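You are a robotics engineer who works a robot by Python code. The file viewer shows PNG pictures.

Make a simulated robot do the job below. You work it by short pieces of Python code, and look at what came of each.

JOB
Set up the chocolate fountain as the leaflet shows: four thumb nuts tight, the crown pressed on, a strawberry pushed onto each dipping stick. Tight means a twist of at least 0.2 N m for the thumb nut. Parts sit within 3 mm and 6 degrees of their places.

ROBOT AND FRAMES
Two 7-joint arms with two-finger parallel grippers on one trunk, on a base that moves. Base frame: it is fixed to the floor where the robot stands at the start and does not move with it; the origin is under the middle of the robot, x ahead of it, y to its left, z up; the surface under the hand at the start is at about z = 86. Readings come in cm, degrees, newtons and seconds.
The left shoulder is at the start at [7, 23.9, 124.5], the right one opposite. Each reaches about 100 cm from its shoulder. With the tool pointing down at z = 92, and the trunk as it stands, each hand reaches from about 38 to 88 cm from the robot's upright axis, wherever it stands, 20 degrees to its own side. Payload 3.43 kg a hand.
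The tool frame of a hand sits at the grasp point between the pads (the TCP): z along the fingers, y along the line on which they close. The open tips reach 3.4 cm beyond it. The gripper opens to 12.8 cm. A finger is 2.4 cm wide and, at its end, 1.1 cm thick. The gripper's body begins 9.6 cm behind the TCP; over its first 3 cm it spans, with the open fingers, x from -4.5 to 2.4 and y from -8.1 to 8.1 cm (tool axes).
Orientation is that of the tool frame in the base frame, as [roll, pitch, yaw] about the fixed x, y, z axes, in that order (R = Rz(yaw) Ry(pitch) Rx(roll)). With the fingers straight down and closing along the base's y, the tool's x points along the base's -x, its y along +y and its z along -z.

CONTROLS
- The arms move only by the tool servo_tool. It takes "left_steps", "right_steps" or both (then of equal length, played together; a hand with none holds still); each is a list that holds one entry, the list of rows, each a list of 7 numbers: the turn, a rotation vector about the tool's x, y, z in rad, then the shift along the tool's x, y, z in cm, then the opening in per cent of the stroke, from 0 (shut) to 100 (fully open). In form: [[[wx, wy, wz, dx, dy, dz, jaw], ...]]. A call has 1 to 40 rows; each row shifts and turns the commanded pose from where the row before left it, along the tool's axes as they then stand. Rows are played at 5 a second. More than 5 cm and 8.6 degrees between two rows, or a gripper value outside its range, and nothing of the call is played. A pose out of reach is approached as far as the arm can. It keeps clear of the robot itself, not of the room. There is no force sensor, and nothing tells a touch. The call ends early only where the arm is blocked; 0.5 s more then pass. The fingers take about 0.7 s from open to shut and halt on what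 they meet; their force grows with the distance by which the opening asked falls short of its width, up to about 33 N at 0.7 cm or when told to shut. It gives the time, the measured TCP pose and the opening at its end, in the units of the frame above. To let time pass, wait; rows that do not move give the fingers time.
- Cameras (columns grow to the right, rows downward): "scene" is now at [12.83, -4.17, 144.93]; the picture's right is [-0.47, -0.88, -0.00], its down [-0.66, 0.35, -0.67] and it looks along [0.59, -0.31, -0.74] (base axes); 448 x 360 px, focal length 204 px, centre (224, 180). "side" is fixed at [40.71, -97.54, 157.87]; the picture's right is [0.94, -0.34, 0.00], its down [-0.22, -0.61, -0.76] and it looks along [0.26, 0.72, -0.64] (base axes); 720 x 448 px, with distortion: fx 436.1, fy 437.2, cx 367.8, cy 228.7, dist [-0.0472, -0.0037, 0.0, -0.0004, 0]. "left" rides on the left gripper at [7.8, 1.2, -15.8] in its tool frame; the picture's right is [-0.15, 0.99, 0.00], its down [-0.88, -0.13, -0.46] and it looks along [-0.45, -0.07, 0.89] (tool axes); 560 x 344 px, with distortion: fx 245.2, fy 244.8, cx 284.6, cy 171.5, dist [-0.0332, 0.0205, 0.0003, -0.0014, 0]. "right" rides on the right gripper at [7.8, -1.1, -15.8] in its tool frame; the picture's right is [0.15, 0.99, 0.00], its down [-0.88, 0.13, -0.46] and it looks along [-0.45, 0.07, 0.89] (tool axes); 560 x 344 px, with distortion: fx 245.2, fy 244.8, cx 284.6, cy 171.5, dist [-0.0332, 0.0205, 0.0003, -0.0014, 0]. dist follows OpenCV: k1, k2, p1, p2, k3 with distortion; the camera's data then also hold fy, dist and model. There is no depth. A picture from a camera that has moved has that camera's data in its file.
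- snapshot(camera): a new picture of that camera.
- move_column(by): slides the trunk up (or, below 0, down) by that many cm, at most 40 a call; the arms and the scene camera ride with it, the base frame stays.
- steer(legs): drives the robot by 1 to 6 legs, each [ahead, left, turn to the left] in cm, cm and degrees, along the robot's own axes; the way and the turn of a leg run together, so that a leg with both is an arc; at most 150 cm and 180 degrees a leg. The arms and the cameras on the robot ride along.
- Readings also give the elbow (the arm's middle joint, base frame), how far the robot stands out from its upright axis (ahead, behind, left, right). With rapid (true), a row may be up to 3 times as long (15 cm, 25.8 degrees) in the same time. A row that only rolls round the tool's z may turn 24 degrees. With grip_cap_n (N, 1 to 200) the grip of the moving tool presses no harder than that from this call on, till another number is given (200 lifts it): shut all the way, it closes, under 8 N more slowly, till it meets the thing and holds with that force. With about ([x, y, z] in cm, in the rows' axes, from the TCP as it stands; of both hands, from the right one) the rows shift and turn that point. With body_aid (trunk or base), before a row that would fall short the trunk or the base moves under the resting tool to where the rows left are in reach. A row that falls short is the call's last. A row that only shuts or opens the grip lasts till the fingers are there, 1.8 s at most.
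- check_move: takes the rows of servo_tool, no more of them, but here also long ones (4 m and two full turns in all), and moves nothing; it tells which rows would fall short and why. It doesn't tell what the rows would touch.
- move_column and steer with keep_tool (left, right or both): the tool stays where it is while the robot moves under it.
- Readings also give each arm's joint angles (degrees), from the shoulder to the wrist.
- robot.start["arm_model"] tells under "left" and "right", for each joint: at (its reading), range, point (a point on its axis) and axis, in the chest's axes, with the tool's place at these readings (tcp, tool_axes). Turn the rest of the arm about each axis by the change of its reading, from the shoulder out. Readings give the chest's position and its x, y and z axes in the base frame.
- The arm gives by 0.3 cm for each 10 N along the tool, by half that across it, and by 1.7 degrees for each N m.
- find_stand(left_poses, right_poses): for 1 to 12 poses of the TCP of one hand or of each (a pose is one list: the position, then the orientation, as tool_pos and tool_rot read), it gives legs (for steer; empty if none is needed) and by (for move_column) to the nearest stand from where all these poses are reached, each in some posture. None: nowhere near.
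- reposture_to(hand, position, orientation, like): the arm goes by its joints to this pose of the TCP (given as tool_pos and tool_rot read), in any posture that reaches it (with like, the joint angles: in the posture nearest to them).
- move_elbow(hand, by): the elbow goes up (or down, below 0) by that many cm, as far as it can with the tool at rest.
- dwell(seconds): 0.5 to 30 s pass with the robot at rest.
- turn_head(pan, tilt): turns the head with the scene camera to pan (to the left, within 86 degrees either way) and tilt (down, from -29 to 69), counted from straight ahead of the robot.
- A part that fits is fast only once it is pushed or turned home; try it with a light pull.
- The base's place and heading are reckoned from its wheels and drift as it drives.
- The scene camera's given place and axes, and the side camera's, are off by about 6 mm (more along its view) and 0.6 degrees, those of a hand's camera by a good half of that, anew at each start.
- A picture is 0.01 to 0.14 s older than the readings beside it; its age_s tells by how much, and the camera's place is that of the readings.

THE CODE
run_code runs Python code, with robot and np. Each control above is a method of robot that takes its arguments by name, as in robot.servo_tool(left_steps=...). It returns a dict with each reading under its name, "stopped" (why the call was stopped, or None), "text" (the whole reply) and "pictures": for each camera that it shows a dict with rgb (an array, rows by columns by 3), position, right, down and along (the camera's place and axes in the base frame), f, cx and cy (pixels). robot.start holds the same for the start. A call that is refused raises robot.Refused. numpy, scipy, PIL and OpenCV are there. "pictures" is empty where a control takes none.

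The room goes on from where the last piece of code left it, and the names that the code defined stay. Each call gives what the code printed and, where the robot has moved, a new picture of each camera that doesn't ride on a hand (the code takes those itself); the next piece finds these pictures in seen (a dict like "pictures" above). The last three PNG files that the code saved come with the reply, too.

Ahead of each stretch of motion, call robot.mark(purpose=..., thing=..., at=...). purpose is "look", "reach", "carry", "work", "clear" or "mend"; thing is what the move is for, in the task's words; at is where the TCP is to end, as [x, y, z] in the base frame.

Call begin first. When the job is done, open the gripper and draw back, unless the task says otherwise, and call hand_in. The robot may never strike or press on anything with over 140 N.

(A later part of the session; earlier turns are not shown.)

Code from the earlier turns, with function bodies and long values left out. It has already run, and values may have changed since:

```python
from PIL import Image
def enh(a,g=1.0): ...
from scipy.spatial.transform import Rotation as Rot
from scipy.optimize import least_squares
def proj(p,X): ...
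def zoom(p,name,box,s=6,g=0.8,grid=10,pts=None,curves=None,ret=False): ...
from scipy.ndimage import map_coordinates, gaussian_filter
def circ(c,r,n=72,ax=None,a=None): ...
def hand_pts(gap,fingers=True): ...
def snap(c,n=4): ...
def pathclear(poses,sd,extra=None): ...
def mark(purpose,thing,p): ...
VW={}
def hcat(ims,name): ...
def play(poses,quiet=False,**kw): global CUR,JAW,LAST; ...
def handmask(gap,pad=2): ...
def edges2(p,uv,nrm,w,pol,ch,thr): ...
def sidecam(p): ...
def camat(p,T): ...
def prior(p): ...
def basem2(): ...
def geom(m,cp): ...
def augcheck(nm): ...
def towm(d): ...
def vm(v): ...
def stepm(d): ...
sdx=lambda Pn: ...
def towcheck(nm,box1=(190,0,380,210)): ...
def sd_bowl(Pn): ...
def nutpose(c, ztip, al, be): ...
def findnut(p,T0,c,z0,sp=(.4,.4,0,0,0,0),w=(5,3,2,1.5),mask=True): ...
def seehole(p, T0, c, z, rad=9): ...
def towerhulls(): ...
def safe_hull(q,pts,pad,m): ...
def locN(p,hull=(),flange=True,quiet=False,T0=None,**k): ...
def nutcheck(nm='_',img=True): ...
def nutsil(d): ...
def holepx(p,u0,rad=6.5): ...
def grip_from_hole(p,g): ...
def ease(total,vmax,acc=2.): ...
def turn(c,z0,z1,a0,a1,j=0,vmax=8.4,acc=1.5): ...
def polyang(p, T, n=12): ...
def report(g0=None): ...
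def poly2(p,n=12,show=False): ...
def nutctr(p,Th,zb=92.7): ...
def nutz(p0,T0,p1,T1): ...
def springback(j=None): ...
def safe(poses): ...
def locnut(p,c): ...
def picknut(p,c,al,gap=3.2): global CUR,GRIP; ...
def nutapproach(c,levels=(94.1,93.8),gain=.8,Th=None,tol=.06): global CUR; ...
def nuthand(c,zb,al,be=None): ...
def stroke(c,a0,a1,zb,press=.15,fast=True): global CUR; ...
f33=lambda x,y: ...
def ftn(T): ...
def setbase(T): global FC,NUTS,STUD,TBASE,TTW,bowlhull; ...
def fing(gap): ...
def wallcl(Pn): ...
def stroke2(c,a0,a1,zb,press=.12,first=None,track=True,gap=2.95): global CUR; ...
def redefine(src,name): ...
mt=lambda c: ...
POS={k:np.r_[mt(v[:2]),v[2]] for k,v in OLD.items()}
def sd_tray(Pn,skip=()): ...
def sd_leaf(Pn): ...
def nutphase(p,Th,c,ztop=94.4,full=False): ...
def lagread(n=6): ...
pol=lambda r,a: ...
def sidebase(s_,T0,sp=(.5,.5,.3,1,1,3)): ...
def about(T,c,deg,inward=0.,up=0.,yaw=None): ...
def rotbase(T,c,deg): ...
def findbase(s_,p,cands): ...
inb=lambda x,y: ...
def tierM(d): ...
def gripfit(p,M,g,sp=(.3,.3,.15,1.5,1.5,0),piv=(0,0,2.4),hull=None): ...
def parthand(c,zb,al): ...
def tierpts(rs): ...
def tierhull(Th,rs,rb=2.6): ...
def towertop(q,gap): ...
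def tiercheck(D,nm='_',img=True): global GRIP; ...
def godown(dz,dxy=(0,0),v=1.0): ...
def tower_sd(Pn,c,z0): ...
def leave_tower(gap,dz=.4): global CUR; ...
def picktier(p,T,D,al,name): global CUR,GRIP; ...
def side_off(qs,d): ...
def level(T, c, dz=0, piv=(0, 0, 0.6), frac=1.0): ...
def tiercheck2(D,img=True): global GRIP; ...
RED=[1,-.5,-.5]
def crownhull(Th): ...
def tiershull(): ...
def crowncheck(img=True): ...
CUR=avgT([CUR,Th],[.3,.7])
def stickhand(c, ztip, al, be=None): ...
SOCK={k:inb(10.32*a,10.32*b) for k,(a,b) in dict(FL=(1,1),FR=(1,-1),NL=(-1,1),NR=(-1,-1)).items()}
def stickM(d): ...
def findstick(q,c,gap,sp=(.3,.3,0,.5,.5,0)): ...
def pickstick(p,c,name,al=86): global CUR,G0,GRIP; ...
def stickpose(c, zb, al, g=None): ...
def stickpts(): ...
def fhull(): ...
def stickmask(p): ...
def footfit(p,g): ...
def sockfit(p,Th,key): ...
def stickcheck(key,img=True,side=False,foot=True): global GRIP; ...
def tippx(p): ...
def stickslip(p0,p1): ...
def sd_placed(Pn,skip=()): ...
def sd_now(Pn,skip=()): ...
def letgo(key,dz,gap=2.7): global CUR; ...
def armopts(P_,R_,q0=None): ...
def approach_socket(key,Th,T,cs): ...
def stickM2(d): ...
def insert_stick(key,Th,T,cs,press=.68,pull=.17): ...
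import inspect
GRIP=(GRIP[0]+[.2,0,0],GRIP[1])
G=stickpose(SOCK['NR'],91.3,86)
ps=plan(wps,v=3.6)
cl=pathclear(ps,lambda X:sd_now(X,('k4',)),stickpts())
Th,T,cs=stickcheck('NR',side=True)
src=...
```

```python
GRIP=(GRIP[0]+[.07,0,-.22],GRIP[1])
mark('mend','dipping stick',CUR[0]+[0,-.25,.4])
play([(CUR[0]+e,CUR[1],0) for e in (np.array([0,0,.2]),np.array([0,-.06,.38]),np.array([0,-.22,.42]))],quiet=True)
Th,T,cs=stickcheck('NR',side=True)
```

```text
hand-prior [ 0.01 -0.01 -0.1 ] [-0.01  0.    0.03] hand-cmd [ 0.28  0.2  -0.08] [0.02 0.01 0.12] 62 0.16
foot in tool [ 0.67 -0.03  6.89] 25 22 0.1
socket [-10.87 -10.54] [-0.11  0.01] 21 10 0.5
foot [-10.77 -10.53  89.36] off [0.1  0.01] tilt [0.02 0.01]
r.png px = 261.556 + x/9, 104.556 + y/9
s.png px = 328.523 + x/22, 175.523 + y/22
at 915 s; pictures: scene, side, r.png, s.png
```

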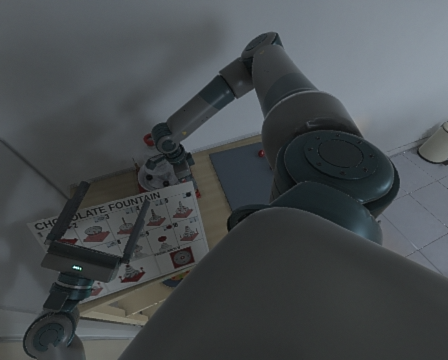

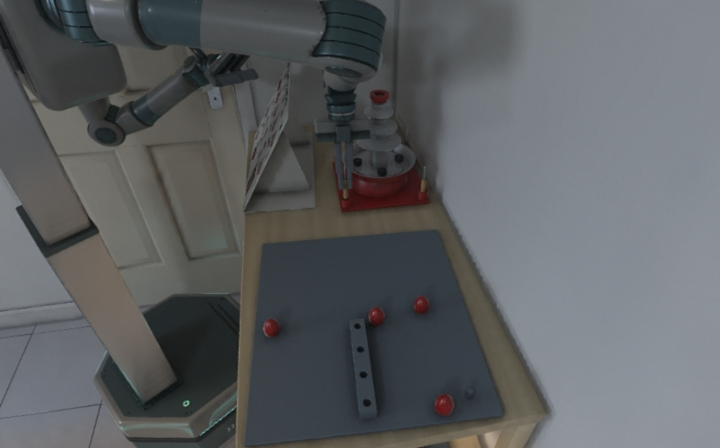

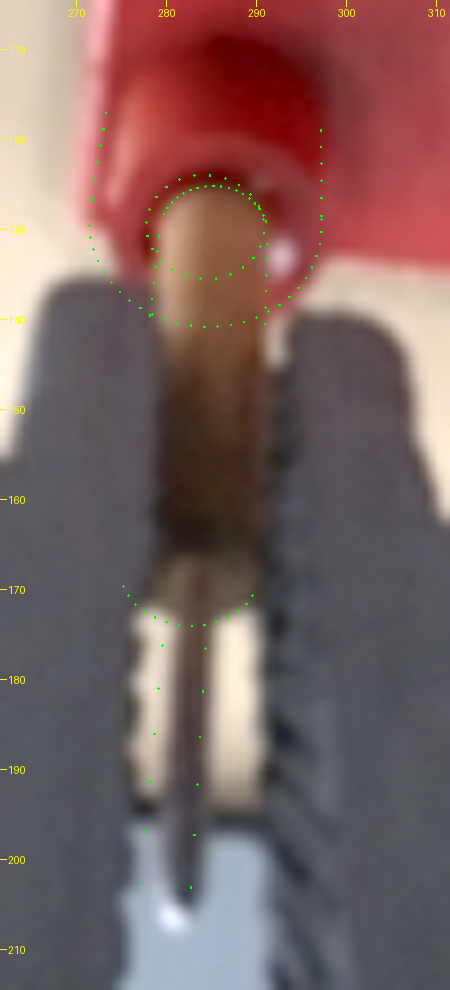

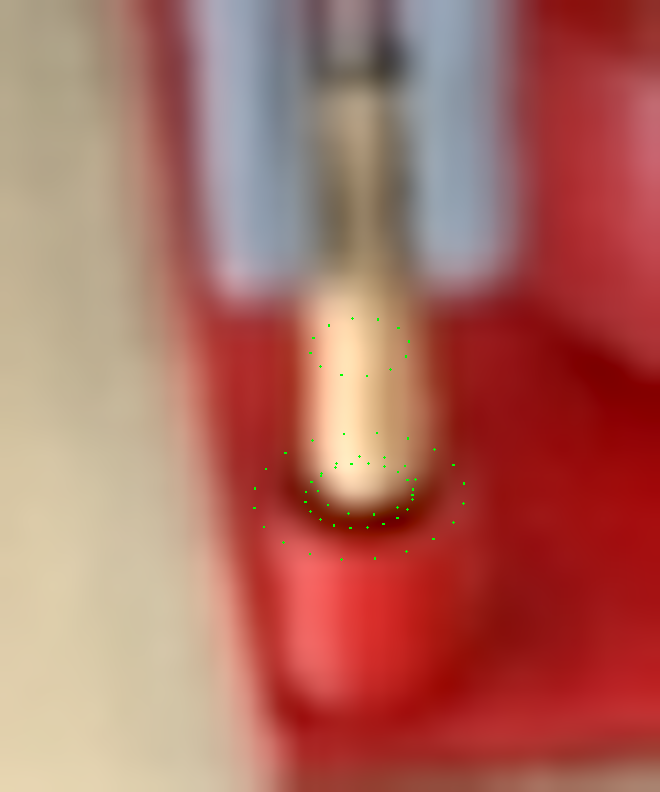

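```python
mark('carry','dipping stick',CUR[0]-[0,0,2.4])
print(insert_stick('NR',Th,T,T[0][:2]+[-.05,-.03]))
```

```text
hand-prior [0.04 0.04 0.  ] [ 0.01 -0.01  0.06] hand-cmd [0.29 0.12 0.01] [-0.03  0.04  0.12] 58 0.14
socket [-10.79 -10.57] [-0.03 -0.02] 21 8 1.02
foot [-10.81 -10.64  88.84] off [-0.02 -0.07] tilt [-0.03  0.04]
r.png px = 261.556 + x/9, 104.556 + y/9
slip px [np.float64(-0.03), np.float64(0.73)]
hand-prior [ 0.11  0.03 -0.05] [ 0.01 -0.02  0.05] hand-cmd [0.23 0.24 0.51] [-0.14 -0.    0.02] 52 0.19
socket [-10.85 -10.55] [-0.09  0.  ] 5 3 0.07
foot [-10.87 -10.53  86.75] off [-0.02  0.02] tilt [-0.14 -0.  ]
r.png px = 261.556 + x/9, 104.556 + y/9
slip px [np.float64(1.63), np.float64(0.44)]
press N 18.053545829022845
hand-prior [-0.    0.11 -0.08] [ 0.03 -0.01  0.07] hand-cmd [ 0.25  0.18 -0.25] [ 0.13 -0.01  0.16] 54 0.16
socket [-10.82 -10.55] [-0.06  0.  ] 5 3 0.08
foot [-10.85 -10.57  86.7 ] off [-0.03 -0.01] tilt [ 0.13 -0.01]
r.png px = 261.556 + x/9, 104.556 + y/9
pull N 7.1444996547868485 rose -0.0500590574683315 slip px [np.float64(0.29), np.float64(0.57)]
(np.float64(0.2164999895389954), np.float64(-0.0500590574683315))
at 919 s; pictures: scene, side, r.png, s.png
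```

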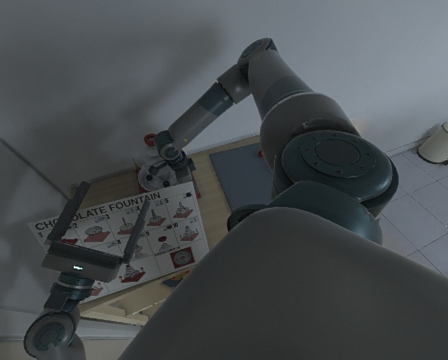

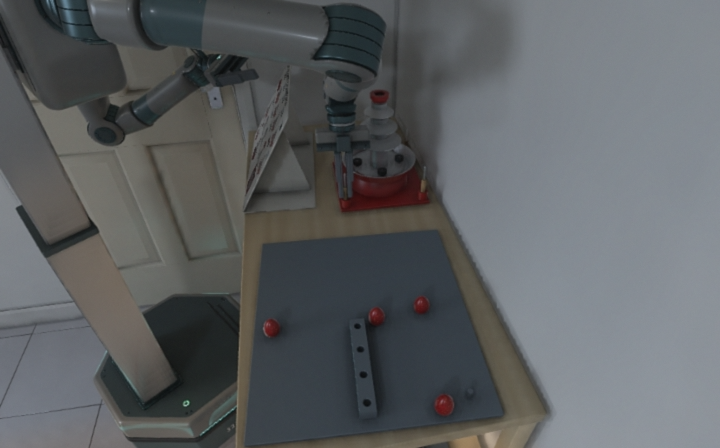

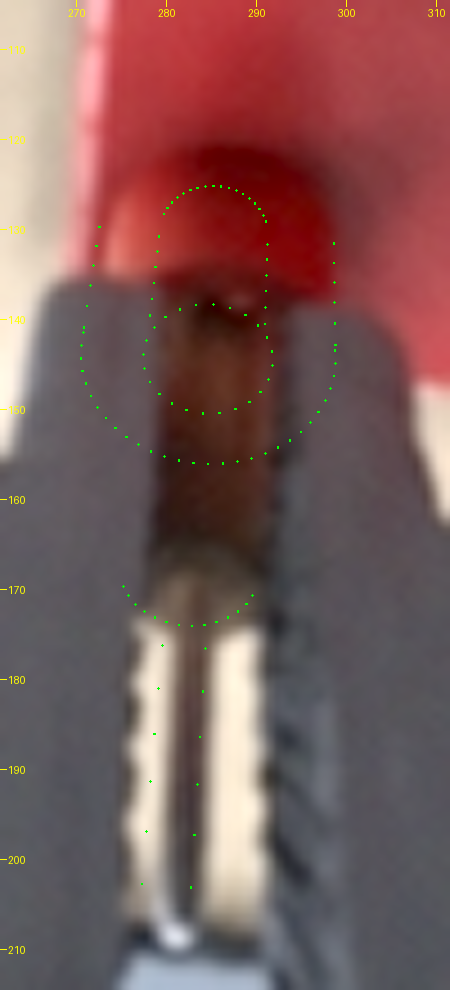

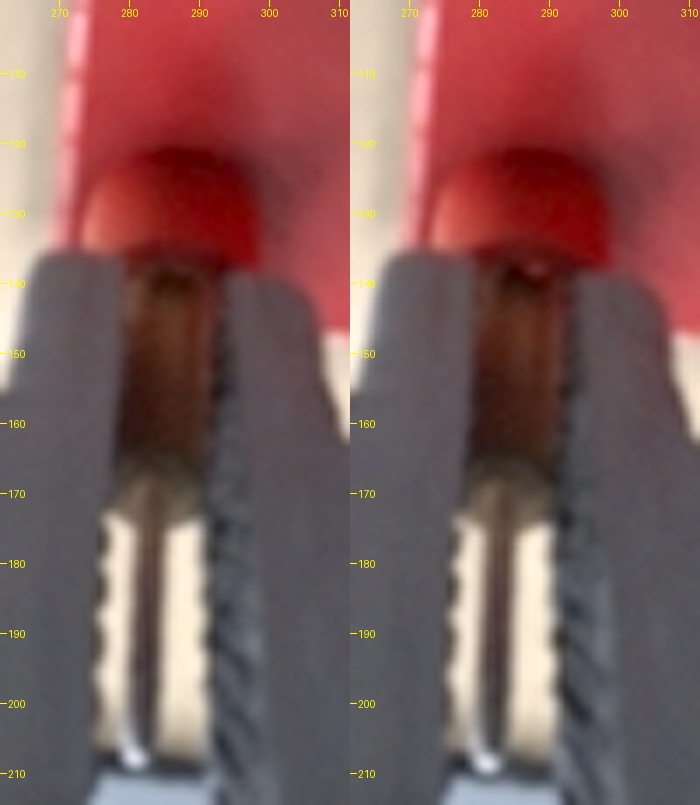

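```python
letgo('NR',-.2)
print([k for k in VW])
```

```text
hand-prior [ 0.01 -0.01 -0.08] [ 0.03 -0.04  0.06] hand-cmd [ 0.19  0.16 -0.12] [0.12 0.02 0.15] 60 0.16
stick rests [-10.75 -10.55  86.85] [ 0.   -0.49  0.  ] 1 1 0.0
s.png px = 254.562 + x/8, 109.562 + y/8
['a1', 'r1', 'a2', 'a3', 'a4', 'a5', 'b1', 'b1s', 'b2', 'b3', 'b4', 'c1', 'c2', 'c3', 'c4', 'c4s', 'c5', 'c6', 'c7', 'c7s', 'c7h', 'd1', 'd2', 'd3', 'd4', 'd5', 'd6', 'd7', 'e1', '_', 'e3', 'e4', 'e5', 'e6', 'e7', 'e8', 'e9', 'e10', 'e11', 'e12', 's0', 's1', 'f1', 'f2', 'f3', 'f4', 'f5', 'f6', 'g1', 'g2', 'h0', 'side2', 'i1', 'i2', 'i3', 'i4', 'j1', 'j2', 'j3', 'j4', 'k1', 'k2', 'k3', 'k4', 'k5', 'k6', 'k7', 'k8', 'k9', 'l1', 'l2', 'l3', 'l4', 'm1', 'n1', 'o1', 'o2', 'o3', 'o4', 'p1', 'st_k1', 'p2', 'rest_FR', 'st_k2', 'rest_FL', 'st_k3', 'rest_NL', 'st_k4', 'rest_NR']
at 920 s; pictures: scene, side, s.png
```

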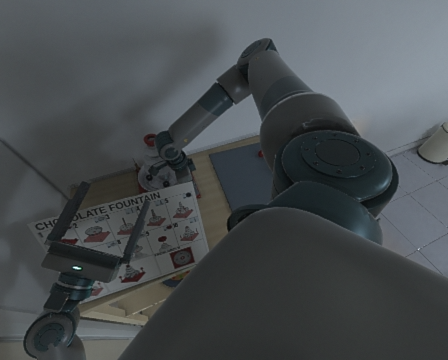

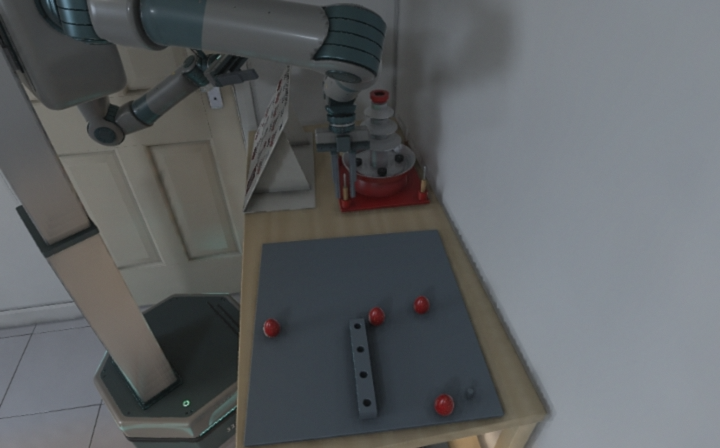

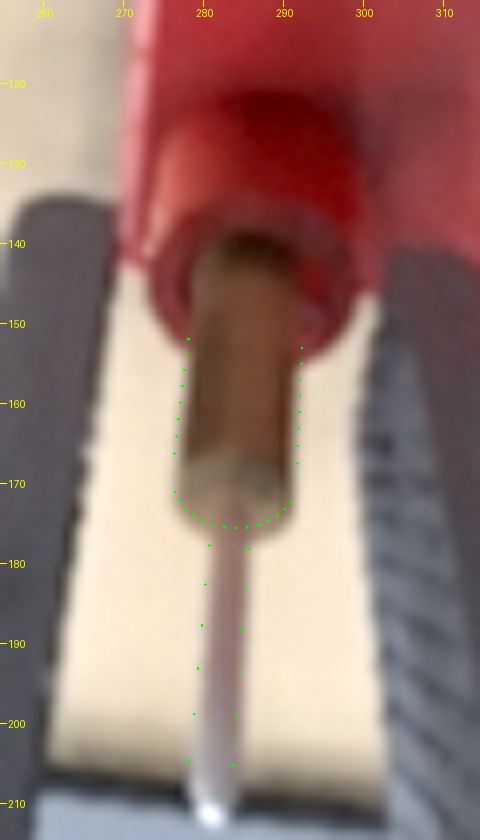

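```python
ims=[]; RESTQ={}
for key in ('FR','FL','NL','NR'):
    p=VW['rest_'+key]; Th=locN(p,hull=fhull()); q=camat(p,Th); RESTQ[key]=q; c=SOCK[key]
    cv=[proj(q,circ([*c,89.23],r,30)) for r in (.64,1.25)]+[proj(q,circ([*c,92.75],.58,24)),proj(q,circ([*c,96.8],.18,10))]
    ims.append(zoom(q,'',(264,115,304,220),8,ret=True,g=.7,curves=cv))
hcat(ims,'r.png')
qs=sidecam(snap('side',20))
ims=[]
for key in ('NR','FR'):
    c=SOCK[key]; u=proj(qs,np.r_[c,92])[0]; x0,y0=int(u[0])-12,int(u[1])-22
    ims.append(zoom(qs,'',(x0,y0,x0+24,y0+42),20,grid=0,g=.8,ret=True,curves=[proj(qs,circ([*c,89.23],r,20)) for r in (1.25,)]+[proj(qs,circ([*c,92.75],.58,12)),proj(qs,circ([*c,96.8],.18,6))]))
hcat(ims,'s.png')
pl=snap('left',8); Image.fromarray(enh(pl['rgb'].astype(np.float32),.7)).resize((1120,688)).save('l.png')
```

```text
hand-prior [-0.18 -0.05 -0.01] [0.02 0.09 0.06] hand-cmd [20.18 -1.27  0.33] [-0.34 -0.21 91.9 ] 54 0.32
hand-prior [-0.18 -0.03 -0.03] [-0.01  0.07 -0.04] hand-cmd [20.73 19.34  0.3 ] [-0.24 -0.1  93.79] 44 0.23
hand-prior [ 0.04 -0.01 -0.11] [-0.01  0.06  0.05] hand-cmd [ 0.72 20.63  0.34] [-0.48  0.21  2.06] 64 0.31
hand-prior [ 0.01 -0.01 -0.08] [ 0.03 -0.04  0.06] hand-cmd [ 0.06  0.05 -0.04] [0.04 0.01 0.04] 60 0.16
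at 920 s; pictures: r.png, s.png, l.png
```

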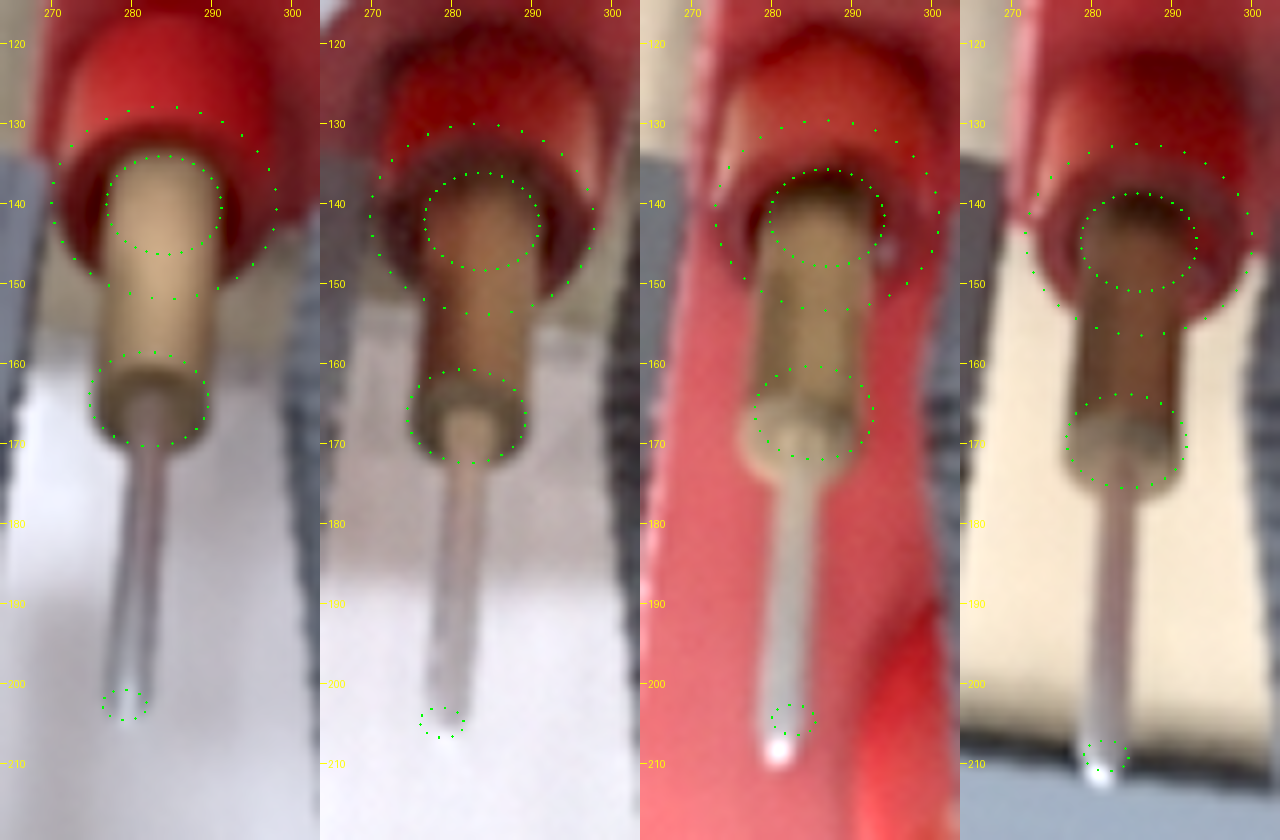

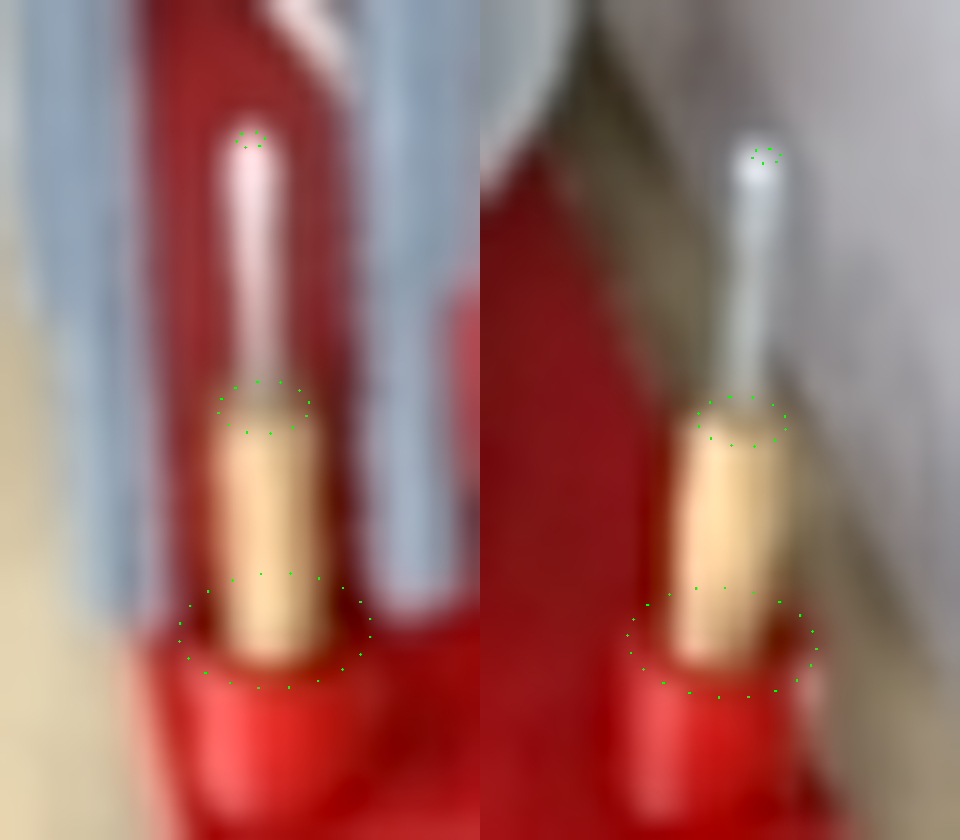

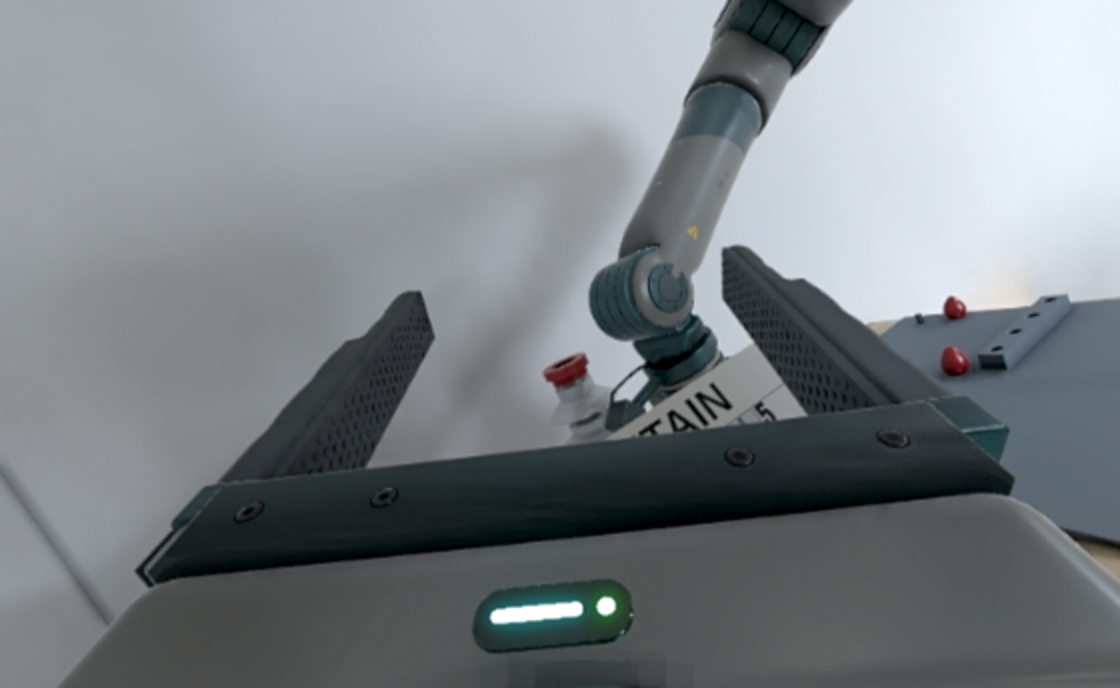

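```python
pc=snap('scene',24); zoom(pc,'s.png',(30,175,215,310),6,g=.8,grid=20)
import os; print(sorted(os.listdir('.')))
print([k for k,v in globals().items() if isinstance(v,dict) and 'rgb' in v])
```

```text
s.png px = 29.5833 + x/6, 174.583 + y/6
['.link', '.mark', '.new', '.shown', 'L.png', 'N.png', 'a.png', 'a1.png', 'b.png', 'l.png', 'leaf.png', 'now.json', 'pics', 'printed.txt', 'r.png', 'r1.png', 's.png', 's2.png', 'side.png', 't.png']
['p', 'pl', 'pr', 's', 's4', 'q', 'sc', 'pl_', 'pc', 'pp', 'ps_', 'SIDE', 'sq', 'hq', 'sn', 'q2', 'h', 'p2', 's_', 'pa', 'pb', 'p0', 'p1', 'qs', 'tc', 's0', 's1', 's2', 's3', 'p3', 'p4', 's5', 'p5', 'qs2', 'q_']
at 920 s; pictures: s.png
```

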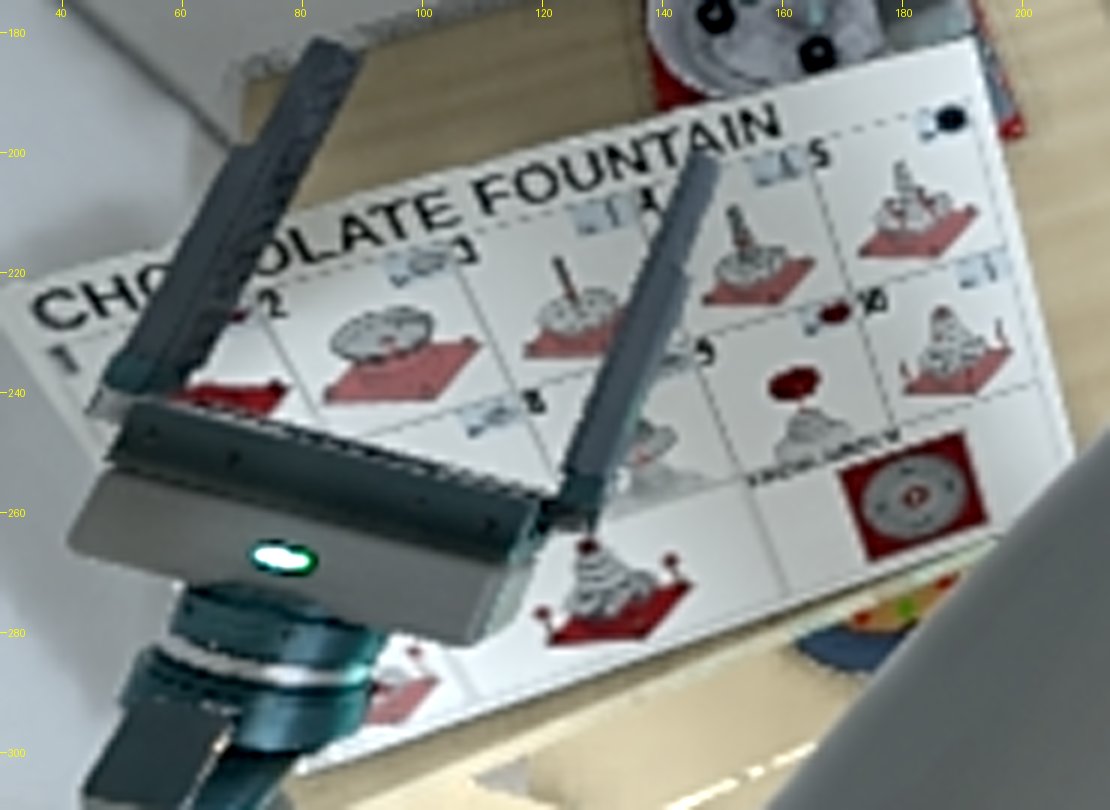

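```python
import glob
for f in ['L.png','N.png','leaf.png','a.png','b.png','t.png','s2.png']: 
    print(f,Image.open(f).size)
print(os.getcwd())
Image.open('leaf.png').save('r.png'); Image.open('L.png').save('s.png')
for k in ['s','s4','sc','pl_','pp','ps_','sq','hq','sn','s0','s1','s2','s3','s5','pr','h']:
    v=globals()[k]; print(k,v.get('cam'),v['rgb'].shape,v.get('rd',{}).get('time'))
```

```text
L.png (1400, 280)
N.png (1400, 280)
leaf.png (1400, 1100)
a.png (1400, 650)
b.png (1400, 650)
t.png (1320, 690)
s2.png (900, 1344)
/workdir/runs/start0
s side (448, 720, 3) None
s4 side (448, 720, 3) None
sc scene (360, 448, 3) None
pl_ left (344, 560, 3) None
pp None (360, 448, 3) None
ps_ side (448, 720, 3) None
sq side (448, 720, 3) None
hq scene (360, 448, 3) None
sn side (448, 720, 3) None
s0 side (448, 720, 3) None
s1 side (448, 720, 3) None
s2 side (448, 720, 3) None
s3 side (448, 720, 3) None
s5 side (448, 720, 3) None
pr None (344, 560, 3) None
h right (344, 560, 3) None
at 920 s; pictures: r.png, s.png
```

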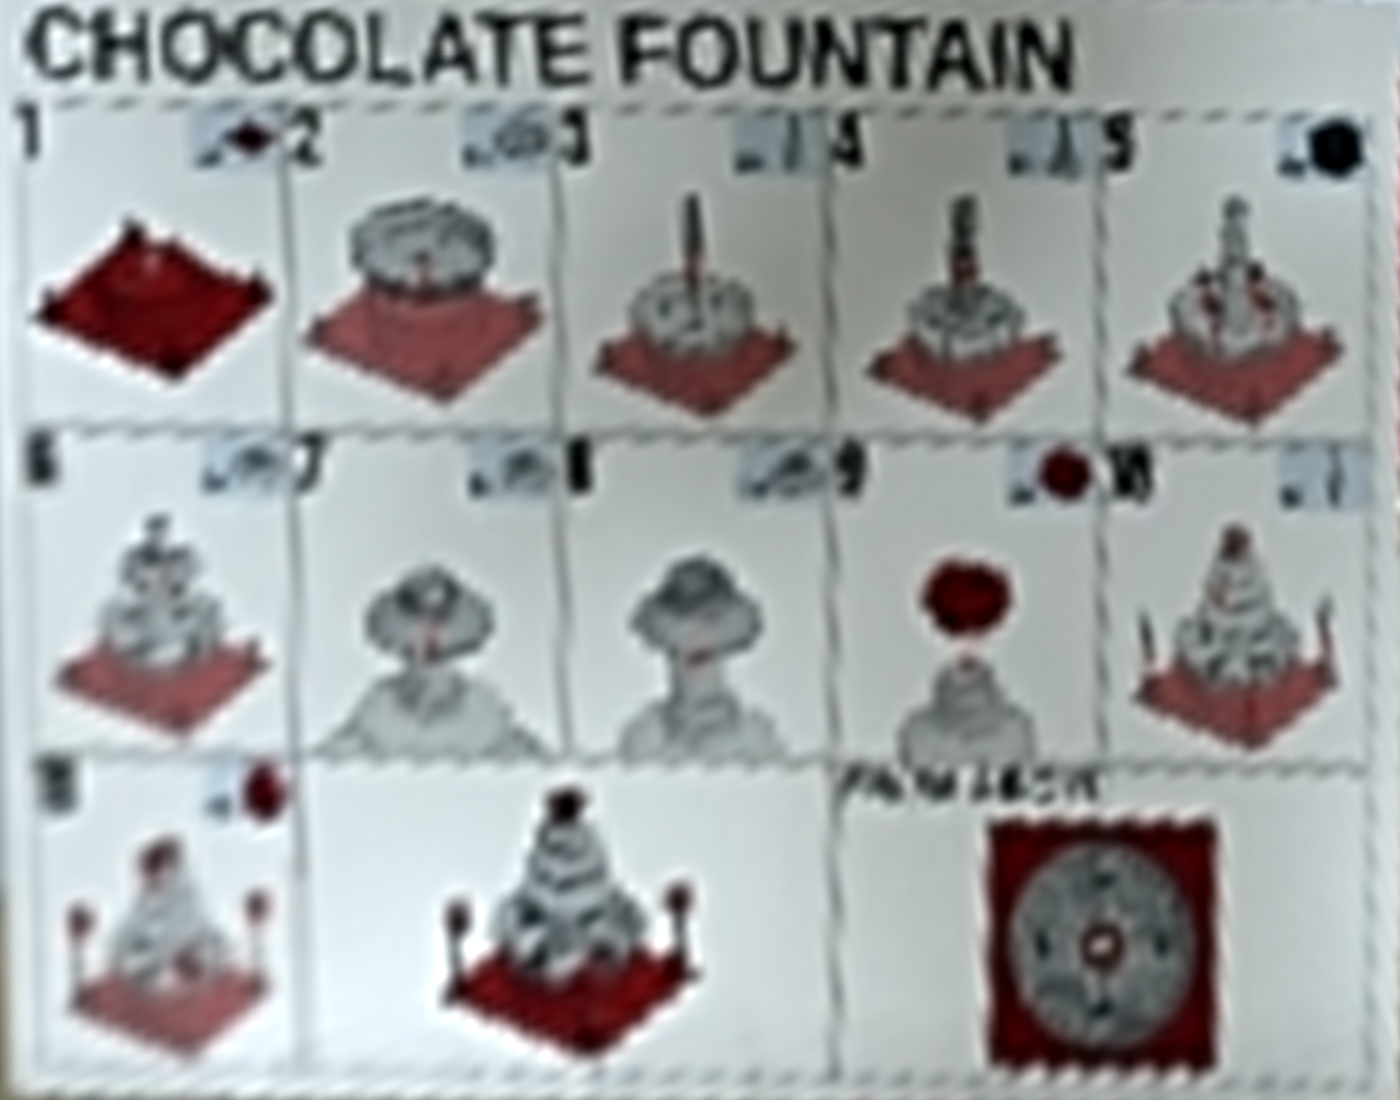

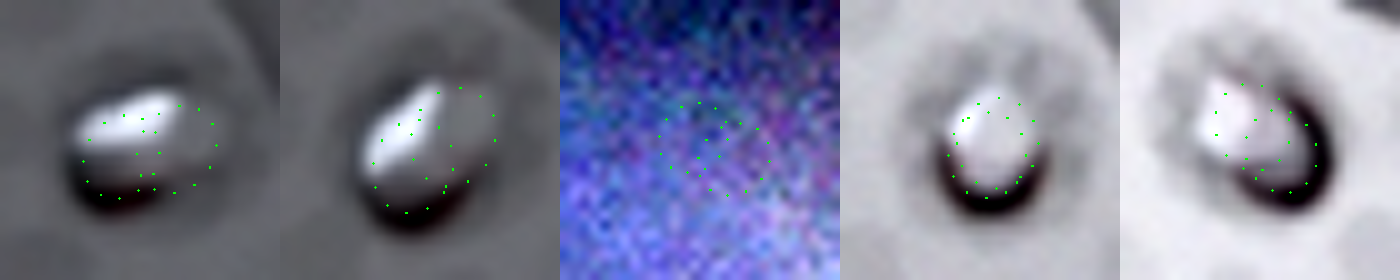

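```python
print({k:v for k,v in POS.items() if k[0]=='s'})
qs=sidecam(snap('side',24)); ims=[]
for k in ('s1','s2','s3','s4'):
    c=POS[k][:2]+[-.12,.16]; u=proj(qs,np.r_[c,88.2])[0]; x0,y0=int(u[0])-17,int(u[1])-17
    ims.append(zoom(qs,'',(x0,y0,x0+34,y0+36),10,grid=0,g=.8,ret=True))
hcat(ims,'s.png')
# closest stored right-camera views of each berry
L=[]
for n,p in VW.items():
    if not isinstance(p,dict) or p.get('cam')!='right' or 'tcp' not in p: continue
    if p['rd']['time']<700: continue
    q=camat(p,prior(p))
    for k in ('s1','s2','s3','s4'):
        X=np.r_[POS[k][:2],88.2]; d=X-q['position']
        if d@q['along']<5: continue
        u=proj(q,X)[0]
        if 25<u[0]<535 and 25<u[1]<320: L.append((round(np.linalg.norm(d),1),n,k,u.round(),round(np.degrees(np.arcsin(-d[2]/np.linalg.norm(d))))))
L.sort(key=lambda x:x[0]); print(L[:20])
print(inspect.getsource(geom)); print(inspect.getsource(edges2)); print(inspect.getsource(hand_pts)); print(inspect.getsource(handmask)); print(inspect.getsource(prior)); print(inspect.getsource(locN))
```

```text
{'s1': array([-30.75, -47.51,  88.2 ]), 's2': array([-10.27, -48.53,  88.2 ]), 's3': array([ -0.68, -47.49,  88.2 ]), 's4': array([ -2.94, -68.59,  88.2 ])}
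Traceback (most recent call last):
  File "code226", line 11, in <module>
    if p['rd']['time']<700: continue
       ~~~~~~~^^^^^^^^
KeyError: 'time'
at 920 s; pictures: s.png
```

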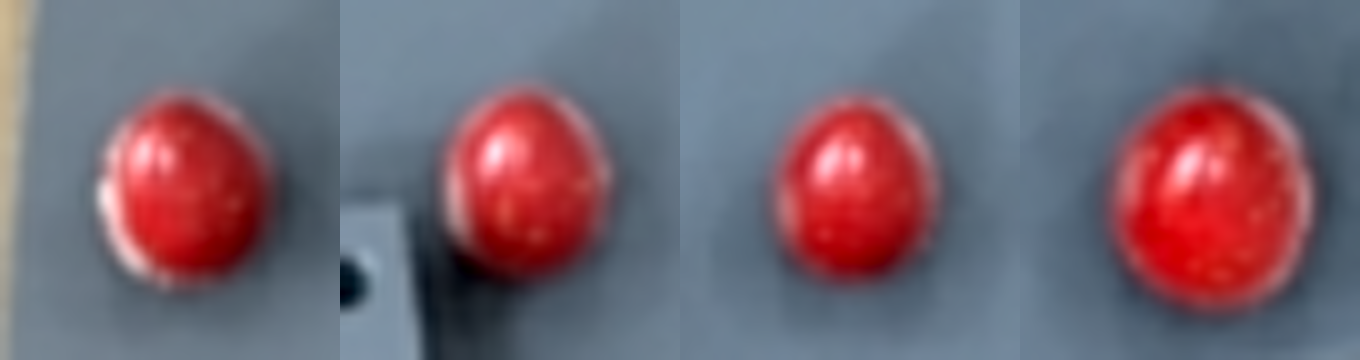

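```python
L=[]; names=list(VW); 
for n in names[names.index('j1'):]:
    p=VW[n]
    if not isinstance(p,dict) or p.get('cam')!='right' or 'tcp' not in p: continue
    q=camat(p,prior(p))
    for k in ('s1','s2','s3','s4'):
        X=np.r_[POS[k][:2],88.2]; d=X-q['position']
        if d@q['along']<5: continue
        u=proj(q,X)[0]
        if 25<u[0]<535 and 25<u[1]<320: L.append((round(np.linalg.norm(d),1),n,k,u.round(),round(np.degrees(np.arcsin(-d[2]/np.linalg.norm(d))))))
L.sort(key=lambda x:x[0])
for l in L[:24]: print(l)
```

```text
(np.float64(18.9), 'o2', 's4', array([340.,  51.]), 79)
(np.float64(20.4), 'st_k2', 's2', array([357.,  56.]), 71)
(np.float64(20.7), 'l2', 's3', array([378.,  60.]), 71)
(np.float64(21.5), 'j2', 's2', array([169., 136.]), 62)
(np.float64(22.0), 'st_k1', 's2', array([337., 118.]), 61)
(np.float64(22.3), 'j2', 's4', array([445.,  58.]), 58)
(np.float64(23.1), 'o1', 's4', array([328.,  53.]), 81)
(np.float64(24.4), 'st_k2', 's3', array([492.,  54.]), 52)
(np.float64(25.0), 'n1', 's1', array([196.,  57.]), 71)
(np.float64(25.2), 'l1', 's3', array([361.,  55.]), 74)
(np.float64(25.4), 'j1', 's2', array([185., 127.]), 66)
(np.float64(25.4), 'st_k1', 's3', array([450., 118.]), 49)
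(np.float64(25.7), 'o2', 's2', array([ 60., 112.]), 46)
(np.float64(25.9), 'j1', 's4', array([411.,  63.]), 64)
(np.float64(26.4), 'st_k1', 's1', array([91., 86.]), 47)
(np.float64(26.6), 'l2', 's4', array([204., 222.]), 47)
(np.float64(27.1), 'st_k4', 's4', array([410., 171.]), 45)
(np.float64(28.7), 'n1', 's2', array([351., 190.]), 56)
(np.float64(29.1), 'm1', 's3', array([224., 193.]), 55)
(np.float64(29.1), 'o1', 's2', array([ 99., 103.]), 52)
(np.float64(29.9), 'l1', 's4', array([216., 197.]), 54)
(np.float64(30.0), 'm1', 's2', array([142., 151.]), 53)
(np.float64(30.2), 'st_k3', 's4', array([389., 203.]), 40)
(np.float64(32.3), 'p1', 's4', array([391., 132.]), 54)
at 920 s; pictures: none, as the robot has not moved
```

```python
src='''
from scipy.interpolate import PchipInterpolator
def bprof(d):
    # egg: r0 foot radius, R widest, zw its height, H height, a,b exponents
    r0,R,zw,H,a,b=d
    t=np.linspace(0,np.pi/2,9); lo=np.c_[r0+(R-r0)*np.sin(t),zw*(1-np.cos(t))]
    t=np.linspace(0,np.pi/2,15)[1:]; s=np.sin(t); hi=np.c_[R*np.maximum(1-s**a,0)**(1/b),zw+(H-zw)*s]
    return np.r_[lo,hi]
def bpts(d,n=48):
    P=bprof(d); a=np.linspace(0,2*np.pi,n,endpoint=False)
    return np.stack([P[:,0,None]*np.cos(a),P[:,0,None]*np.sin(a),P[:,1,None]+0*a],-1).reshape(-1,3)
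BANG=np.linspace(0,2*np.pi,60,endpoint=False); BN=np.c_[np.cos(BANG),np.sin(BANG)]
def bsil(q,T,d):
    uv=proj(q,bpts(d)@T[1].T+T[0]); S=uv@BN.T; w=np.exp((S-S.max(0))/.03); return (w.T@uv)/w.sum(0)[:,None]
def bfit(views,T0,d,sp=(.5,.5,0,0,0,0),w=(4,2,1.5),ch=None,pol=0,piv=(0,0,1.3),thr=3):
    p0,R0=T0; sg=np.r_[sp[:3],np.radians(sp[3:])]; fr=sg>0; x=np.zeros(6); piv=np.array(piv,float); B=bpts(d)
    def pose(x):
        R=Rot.from_rotvec(x[3:6]).as_matrix()@R0; return p0+x[:3]+R0@piv-R@piv,R
    for ww in w:
        E=[]
        for q,mk in views:
            uv=bsil(q,pose(x),d); e,ok,gm=edges2(q,uv,BN,ww,pol if ww<=2 else 1,ch if ww<=2 else RED,thr)
            if mk is not None: ii=uv.round().astype(int); ok&=~mk[ii[:,1],ii[:,0]]
            E.append((q,e[ok],BN[ok]))
        def f(y):
            z=x.copy(); z[fr]=y; T=pose(z); X=B@T[1].T+T[0]
            r=f.r=np.concatenate([(proj(q,X)@n.T).max(0)-(e*n).sum(1) for q,e,n in E])
            return np.r_[np.sign(r)*np.sqrt(np.log1p((r/(.3*max(1,ww/1.5)))**2)),y/sg[fr]]
        s=least_squares(f,x[fr],diff_step=None,max_nfev=15); x[fr]=s.x
    f(x[fr]); bfit.E=E; bfit.r=f.r
    return pose(x),dict(n=len(f.r),inl=int((abs(f.r)<.4).sum()),med=round(float(np.median(abs(f.r))),2),mean=round(float(np.median(f.r)),2))
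'''
exec(src)
DB=np.array([.6,1.55,1.3,3.7,1.7,1.7]); I3=np.eye(3)
BV=[]; ims=[]
for n,k in (('o2','s4'),('st_k2','s2'),('j2','s2'),('st_k1','s2'),('st_k1','s3'),('st_k1','s1'),('st_k4','s4'),('st_k3','s4')):
    p=VW[n]; q=camat(p,prior(p)); T_,i=bfit([(q,None)],(np.r_[POS[k][:2]+[-.12,.16],86.5],I3),DB,w=(5,3,2,1.5)); print(n,k,T_[0],i); BV.append((q,T_,bfit.E[0]))
    u=proj(q,T_[0]+[0,0,1.7])[0]; ims.append(zoom(q,'',(u[0]-28,u[1]-28,u[0]+28,u[1]+28),6,grid=0,ret=True,curves=[bsil(q,T_,DB)]))
hcat(ims[:4],'r.png'); hcat(ims[4:],'s.png')
```

```text
o2 s4 [ -3.   -68.62  86.5 ] {'n': 50, 'inl': 27, 'med': 0.23, 'mean': -0.22}
st_k2 s2 [-10.2  -48.51  86.5 ] {'n': 38, 'inl': 21, 'med': 0.35, 'mean': -0.2}
j2 s2 [-10.32 -48.49  86.5 ] {'n': 52, 'inl': 28, 'med': 0.37, 'mean': -0.37}
st_k1 s2 [-10.49 -48.47  86.5 ] {'n': 59, 'inl': 36, 'med': 0.36, 'mean': -0.23}
st_k1 s3 [ -0.87 -47.44  86.5 ] {'n': 57, 'inl': 35, 'med': 0.23, 'mean': -0.13}
st_k1 s1 [-30.94 -47.37  86.5 ] {'n': 49, 'inl': 28, 'med': 0.32, 'mean': -0.25}
st_k4 s4 [ -3.12 -68.54  86.5 ] {'n': 49, 'inl': 34, 'med': 0.28, 'mean': -0.19}
st_k3 s4 [ -3.07 -68.67  86.5 ] {'n': 53, 'inl': 23, 'med': 0.44, 'mean': -0.15}
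at 920 s; pictures: r.png, s.png
```

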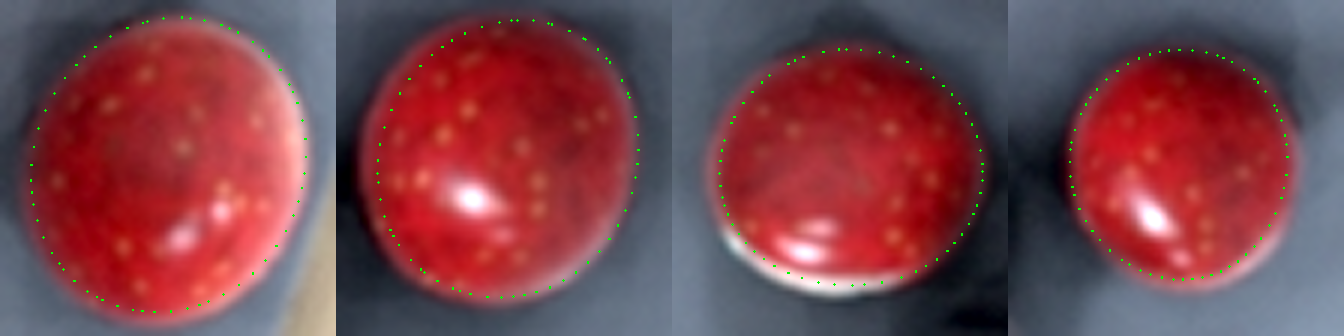

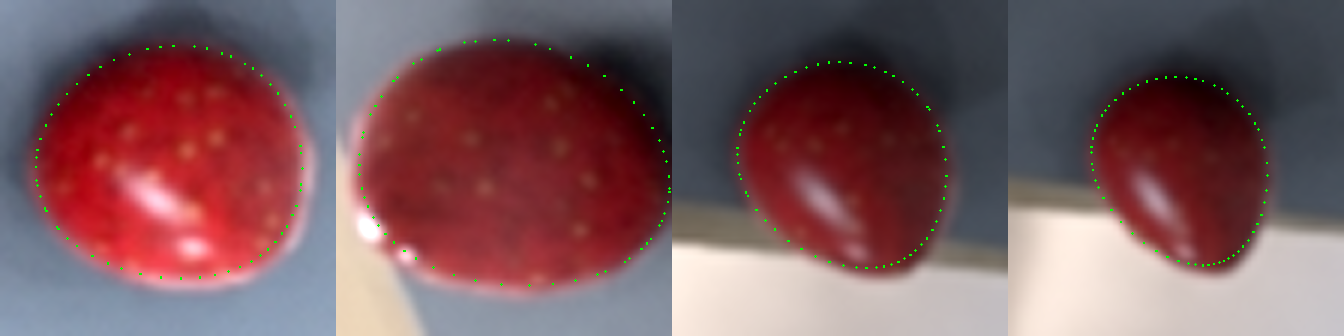

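```python
src='''
def bedges(q,uv,nr,w,thr=8):
    t=np.arange(-w-2.5,w+2.51,.125); S=uv[:,None,:]+t[None,:,None]*nr[:,None,:]
    v=np.stack([map_coordinates(q['rgb'][...,c].astype(float),[S[...,1],S[...,0]],order=3,mode='nearest') for c in range(3)],-1)
    g=np.linalg.norm(v[:,:-8]-v[:,8:],axis=-1); tt=t[4:-4]; out=[]; ok=[]
    for gi in g:
        m=abs(tt)<=w; top=gi[m].max(); pk=[j for j in np.where(m)[0] if gi[j]>=gi[j-1] and gi[j]>gi[j+1] and gi[j]>max(thr,.45*top)]
        ok.append(len(pk)>0); out.append(tt[pk[-1]] if pk else 0)
    return uv+np.array(out)[:,None]*nr,np.array(ok)
def bfit(views,T0,d,sp=(.5,.5,0,0,0,0),w=(4,2,1.5),piv=(0,0,1.3),thr=8):
    p0,R0=T0; sg=np.r_[sp[:3],np.radians(sp[3:])]; fr=sg>0; x=np.zeros(6); piv=np.array(piv,float); B=bpts(d)
    def pose(x):
        R=Rot.from_rotvec(x[3:6]).as_matrix()@R0; return p0+x[:3]+R0@piv-R@piv,R
    for ww in w:
        E=[]
        for q,mk in views:
            uv=bsil(q,pose(x),d)
            if ww>2.5: e,ok,gm=edges2(q,uv,BN,ww,1,RED,3)
            else: e,ok=bedges(q,uv,BN,ww,thr)
            if mk is not None: ii=uv.round().astype(int); ok&=~mk[ii[:,1],ii[:,0]]
            E.append((q,e[ok],BN[ok]))
        def f(y):
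            z=x.copy(); z[fr]=y; T=pose(z); X=B@T[1].T+T[0]
            r=f.r=np.concatenate([(proj(q,X)@n.T).max(0)-(e*n).sum(1) for q,e,n in E])
            return np.r_[np.sign(r)*np.sqrt(np.log1p((r/(.35*max(1,ww/1.5)))**2)),y/sg[fr]]
        s=least_squares(f,x[fr],max_nfev=15); x[fr]=s.x
    f(x[fr]); bfit.E=E; bfit.r=f.r
    return pose(x),dict(n=len(f.r),inl=int((abs(f.r)<.4).sum()),med=round(float(np.median(abs(f.r))),2),mean=round(float(np.median(f.r)),2))
'''
exec(src)
DB=np.array([.6,1.62,1.3,3.9,1.7,1.7])
VS=[(camat(VW[n],prior(VW[n])),k) for n,k in (('o2','s4'),('st_k2','s2'),('j2','s2'),('st_k1','s2'),('st_k1','s3'),('st_k1','s1'),('st_k4','s4'),('st_k3','s4'))]+[(qs,k) for k in ('s1','s2','s3','s4')]
for it in range(3):
    BV=[]
    for q,k in VS:
        T_,i=bfit([(q,None)],(np.r_[POS[k][:2]+[-.12,.16],86.5],I3),DB,w=(4,2,1.5)); BV.append((q,T_,bfit.E[0]))
        if it==2: print(k,T_[0],i)
    def f(x):
        B=bpts(x[:6]); r=np.concatenate([(proj(q,B+T_[0]+[x[6+2*j],x[7+2*j],0])@E[2].T).max(0)-(E[1]*E[2]).sum(1) for j,(q,T_,E) in enumerate(BV)])
        return np.r_[np.sign(r)*np.sqrt(np.log1p((r/.35)**2)),(x[:6]-[.6,1.62,1.3,3.9,1.7,1.7])/[.2,.2,.3,.3,.4,.4]]
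    DB=least_squares(f,np.r_[DB,np.zeros(2*len(BV))],max_nfev=25).x[:6]; print(DB)
ims=[]
for q,T_,E in BV:
    u=proj(q,T_[0]+[0,0,1.7])[0]; h=28 if q is not qs else 14; ims.append(zoom(q,'',(u[0]-h,u[1]-h,u[0]+h,u[1]+h),168//h,grid=0,ret=True,curves=[bsil(q,T_,DB)]))
hcat(ims[:4],'r.png'); hcat(ims[4:8],'s.png'); hcat(ims[8:],'t.png')
```

```text
[0.32 1.58 1.37 4.21 2.33 1.14]
[0.32 1.58 1.39 4.2  2.3  1.18]
s4 [ -3.07 -68.54  86.5 ] {'n': 51, 'inl': 39, 'med': 0.22, 'mean': 0.03}
s2 [-10.4  -48.45  86.5 ] {'n': 52, 'inl': 36, 'med': 0.36, 'mean': -0.36}
s2 [-10.27 -48.53  86.5 ] {'n': 49, 'inl': 45, 'med': 0.14, 'mean': -0.1}
s2 [-10.5 -48.4  86.5] {'n': 40, 'inl': 29, 'med': 0.3, 'mean': -0.09}
s3 [ -0.94 -47.38  86.5 ] {'n': 38, 'inl': 21, 'med': 0.39, 'mean': 0.28}
s1 [-30.82 -47.32  86.5 ] {'n': 42, 'inl': 22, 'med': 0.39, 'mean': 0.21}
s4 [ -3.19 -68.43  86.5 ] {'n': 54, 'inl': 34, 'med': 0.37, 'mean': 0.14}
s4 [ -3.13 -68.44  86.5 ] {'n': 55, 'inl': 38, 'med': 0.25, 'mean': 0.13}
s1 [-30.83 -47.61  86.5 ] {'n': 60, 'inl': 46, 'med': 0.21, 'mean': 0.11}
s2 [-10.35 -48.62  86.5 ] {'n': 60, 'inl': 39, 'med': 0.24, 'mean': -0.08}
s3 [ -0.79 -47.61  86.5 ] {'n': 60, 'inl': 41, 'med': 0.25, 'mean': 0.13}
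s4 [ -2.91 -68.72  86.5 ] {'n': 60, 'inl': 40, 'med': 0.2, 'mean': 0.03}
[0.33 1.58 1.37 4.21 2.32 1.15]
at 920 s; pictures: r.png, s.png, t.png
```

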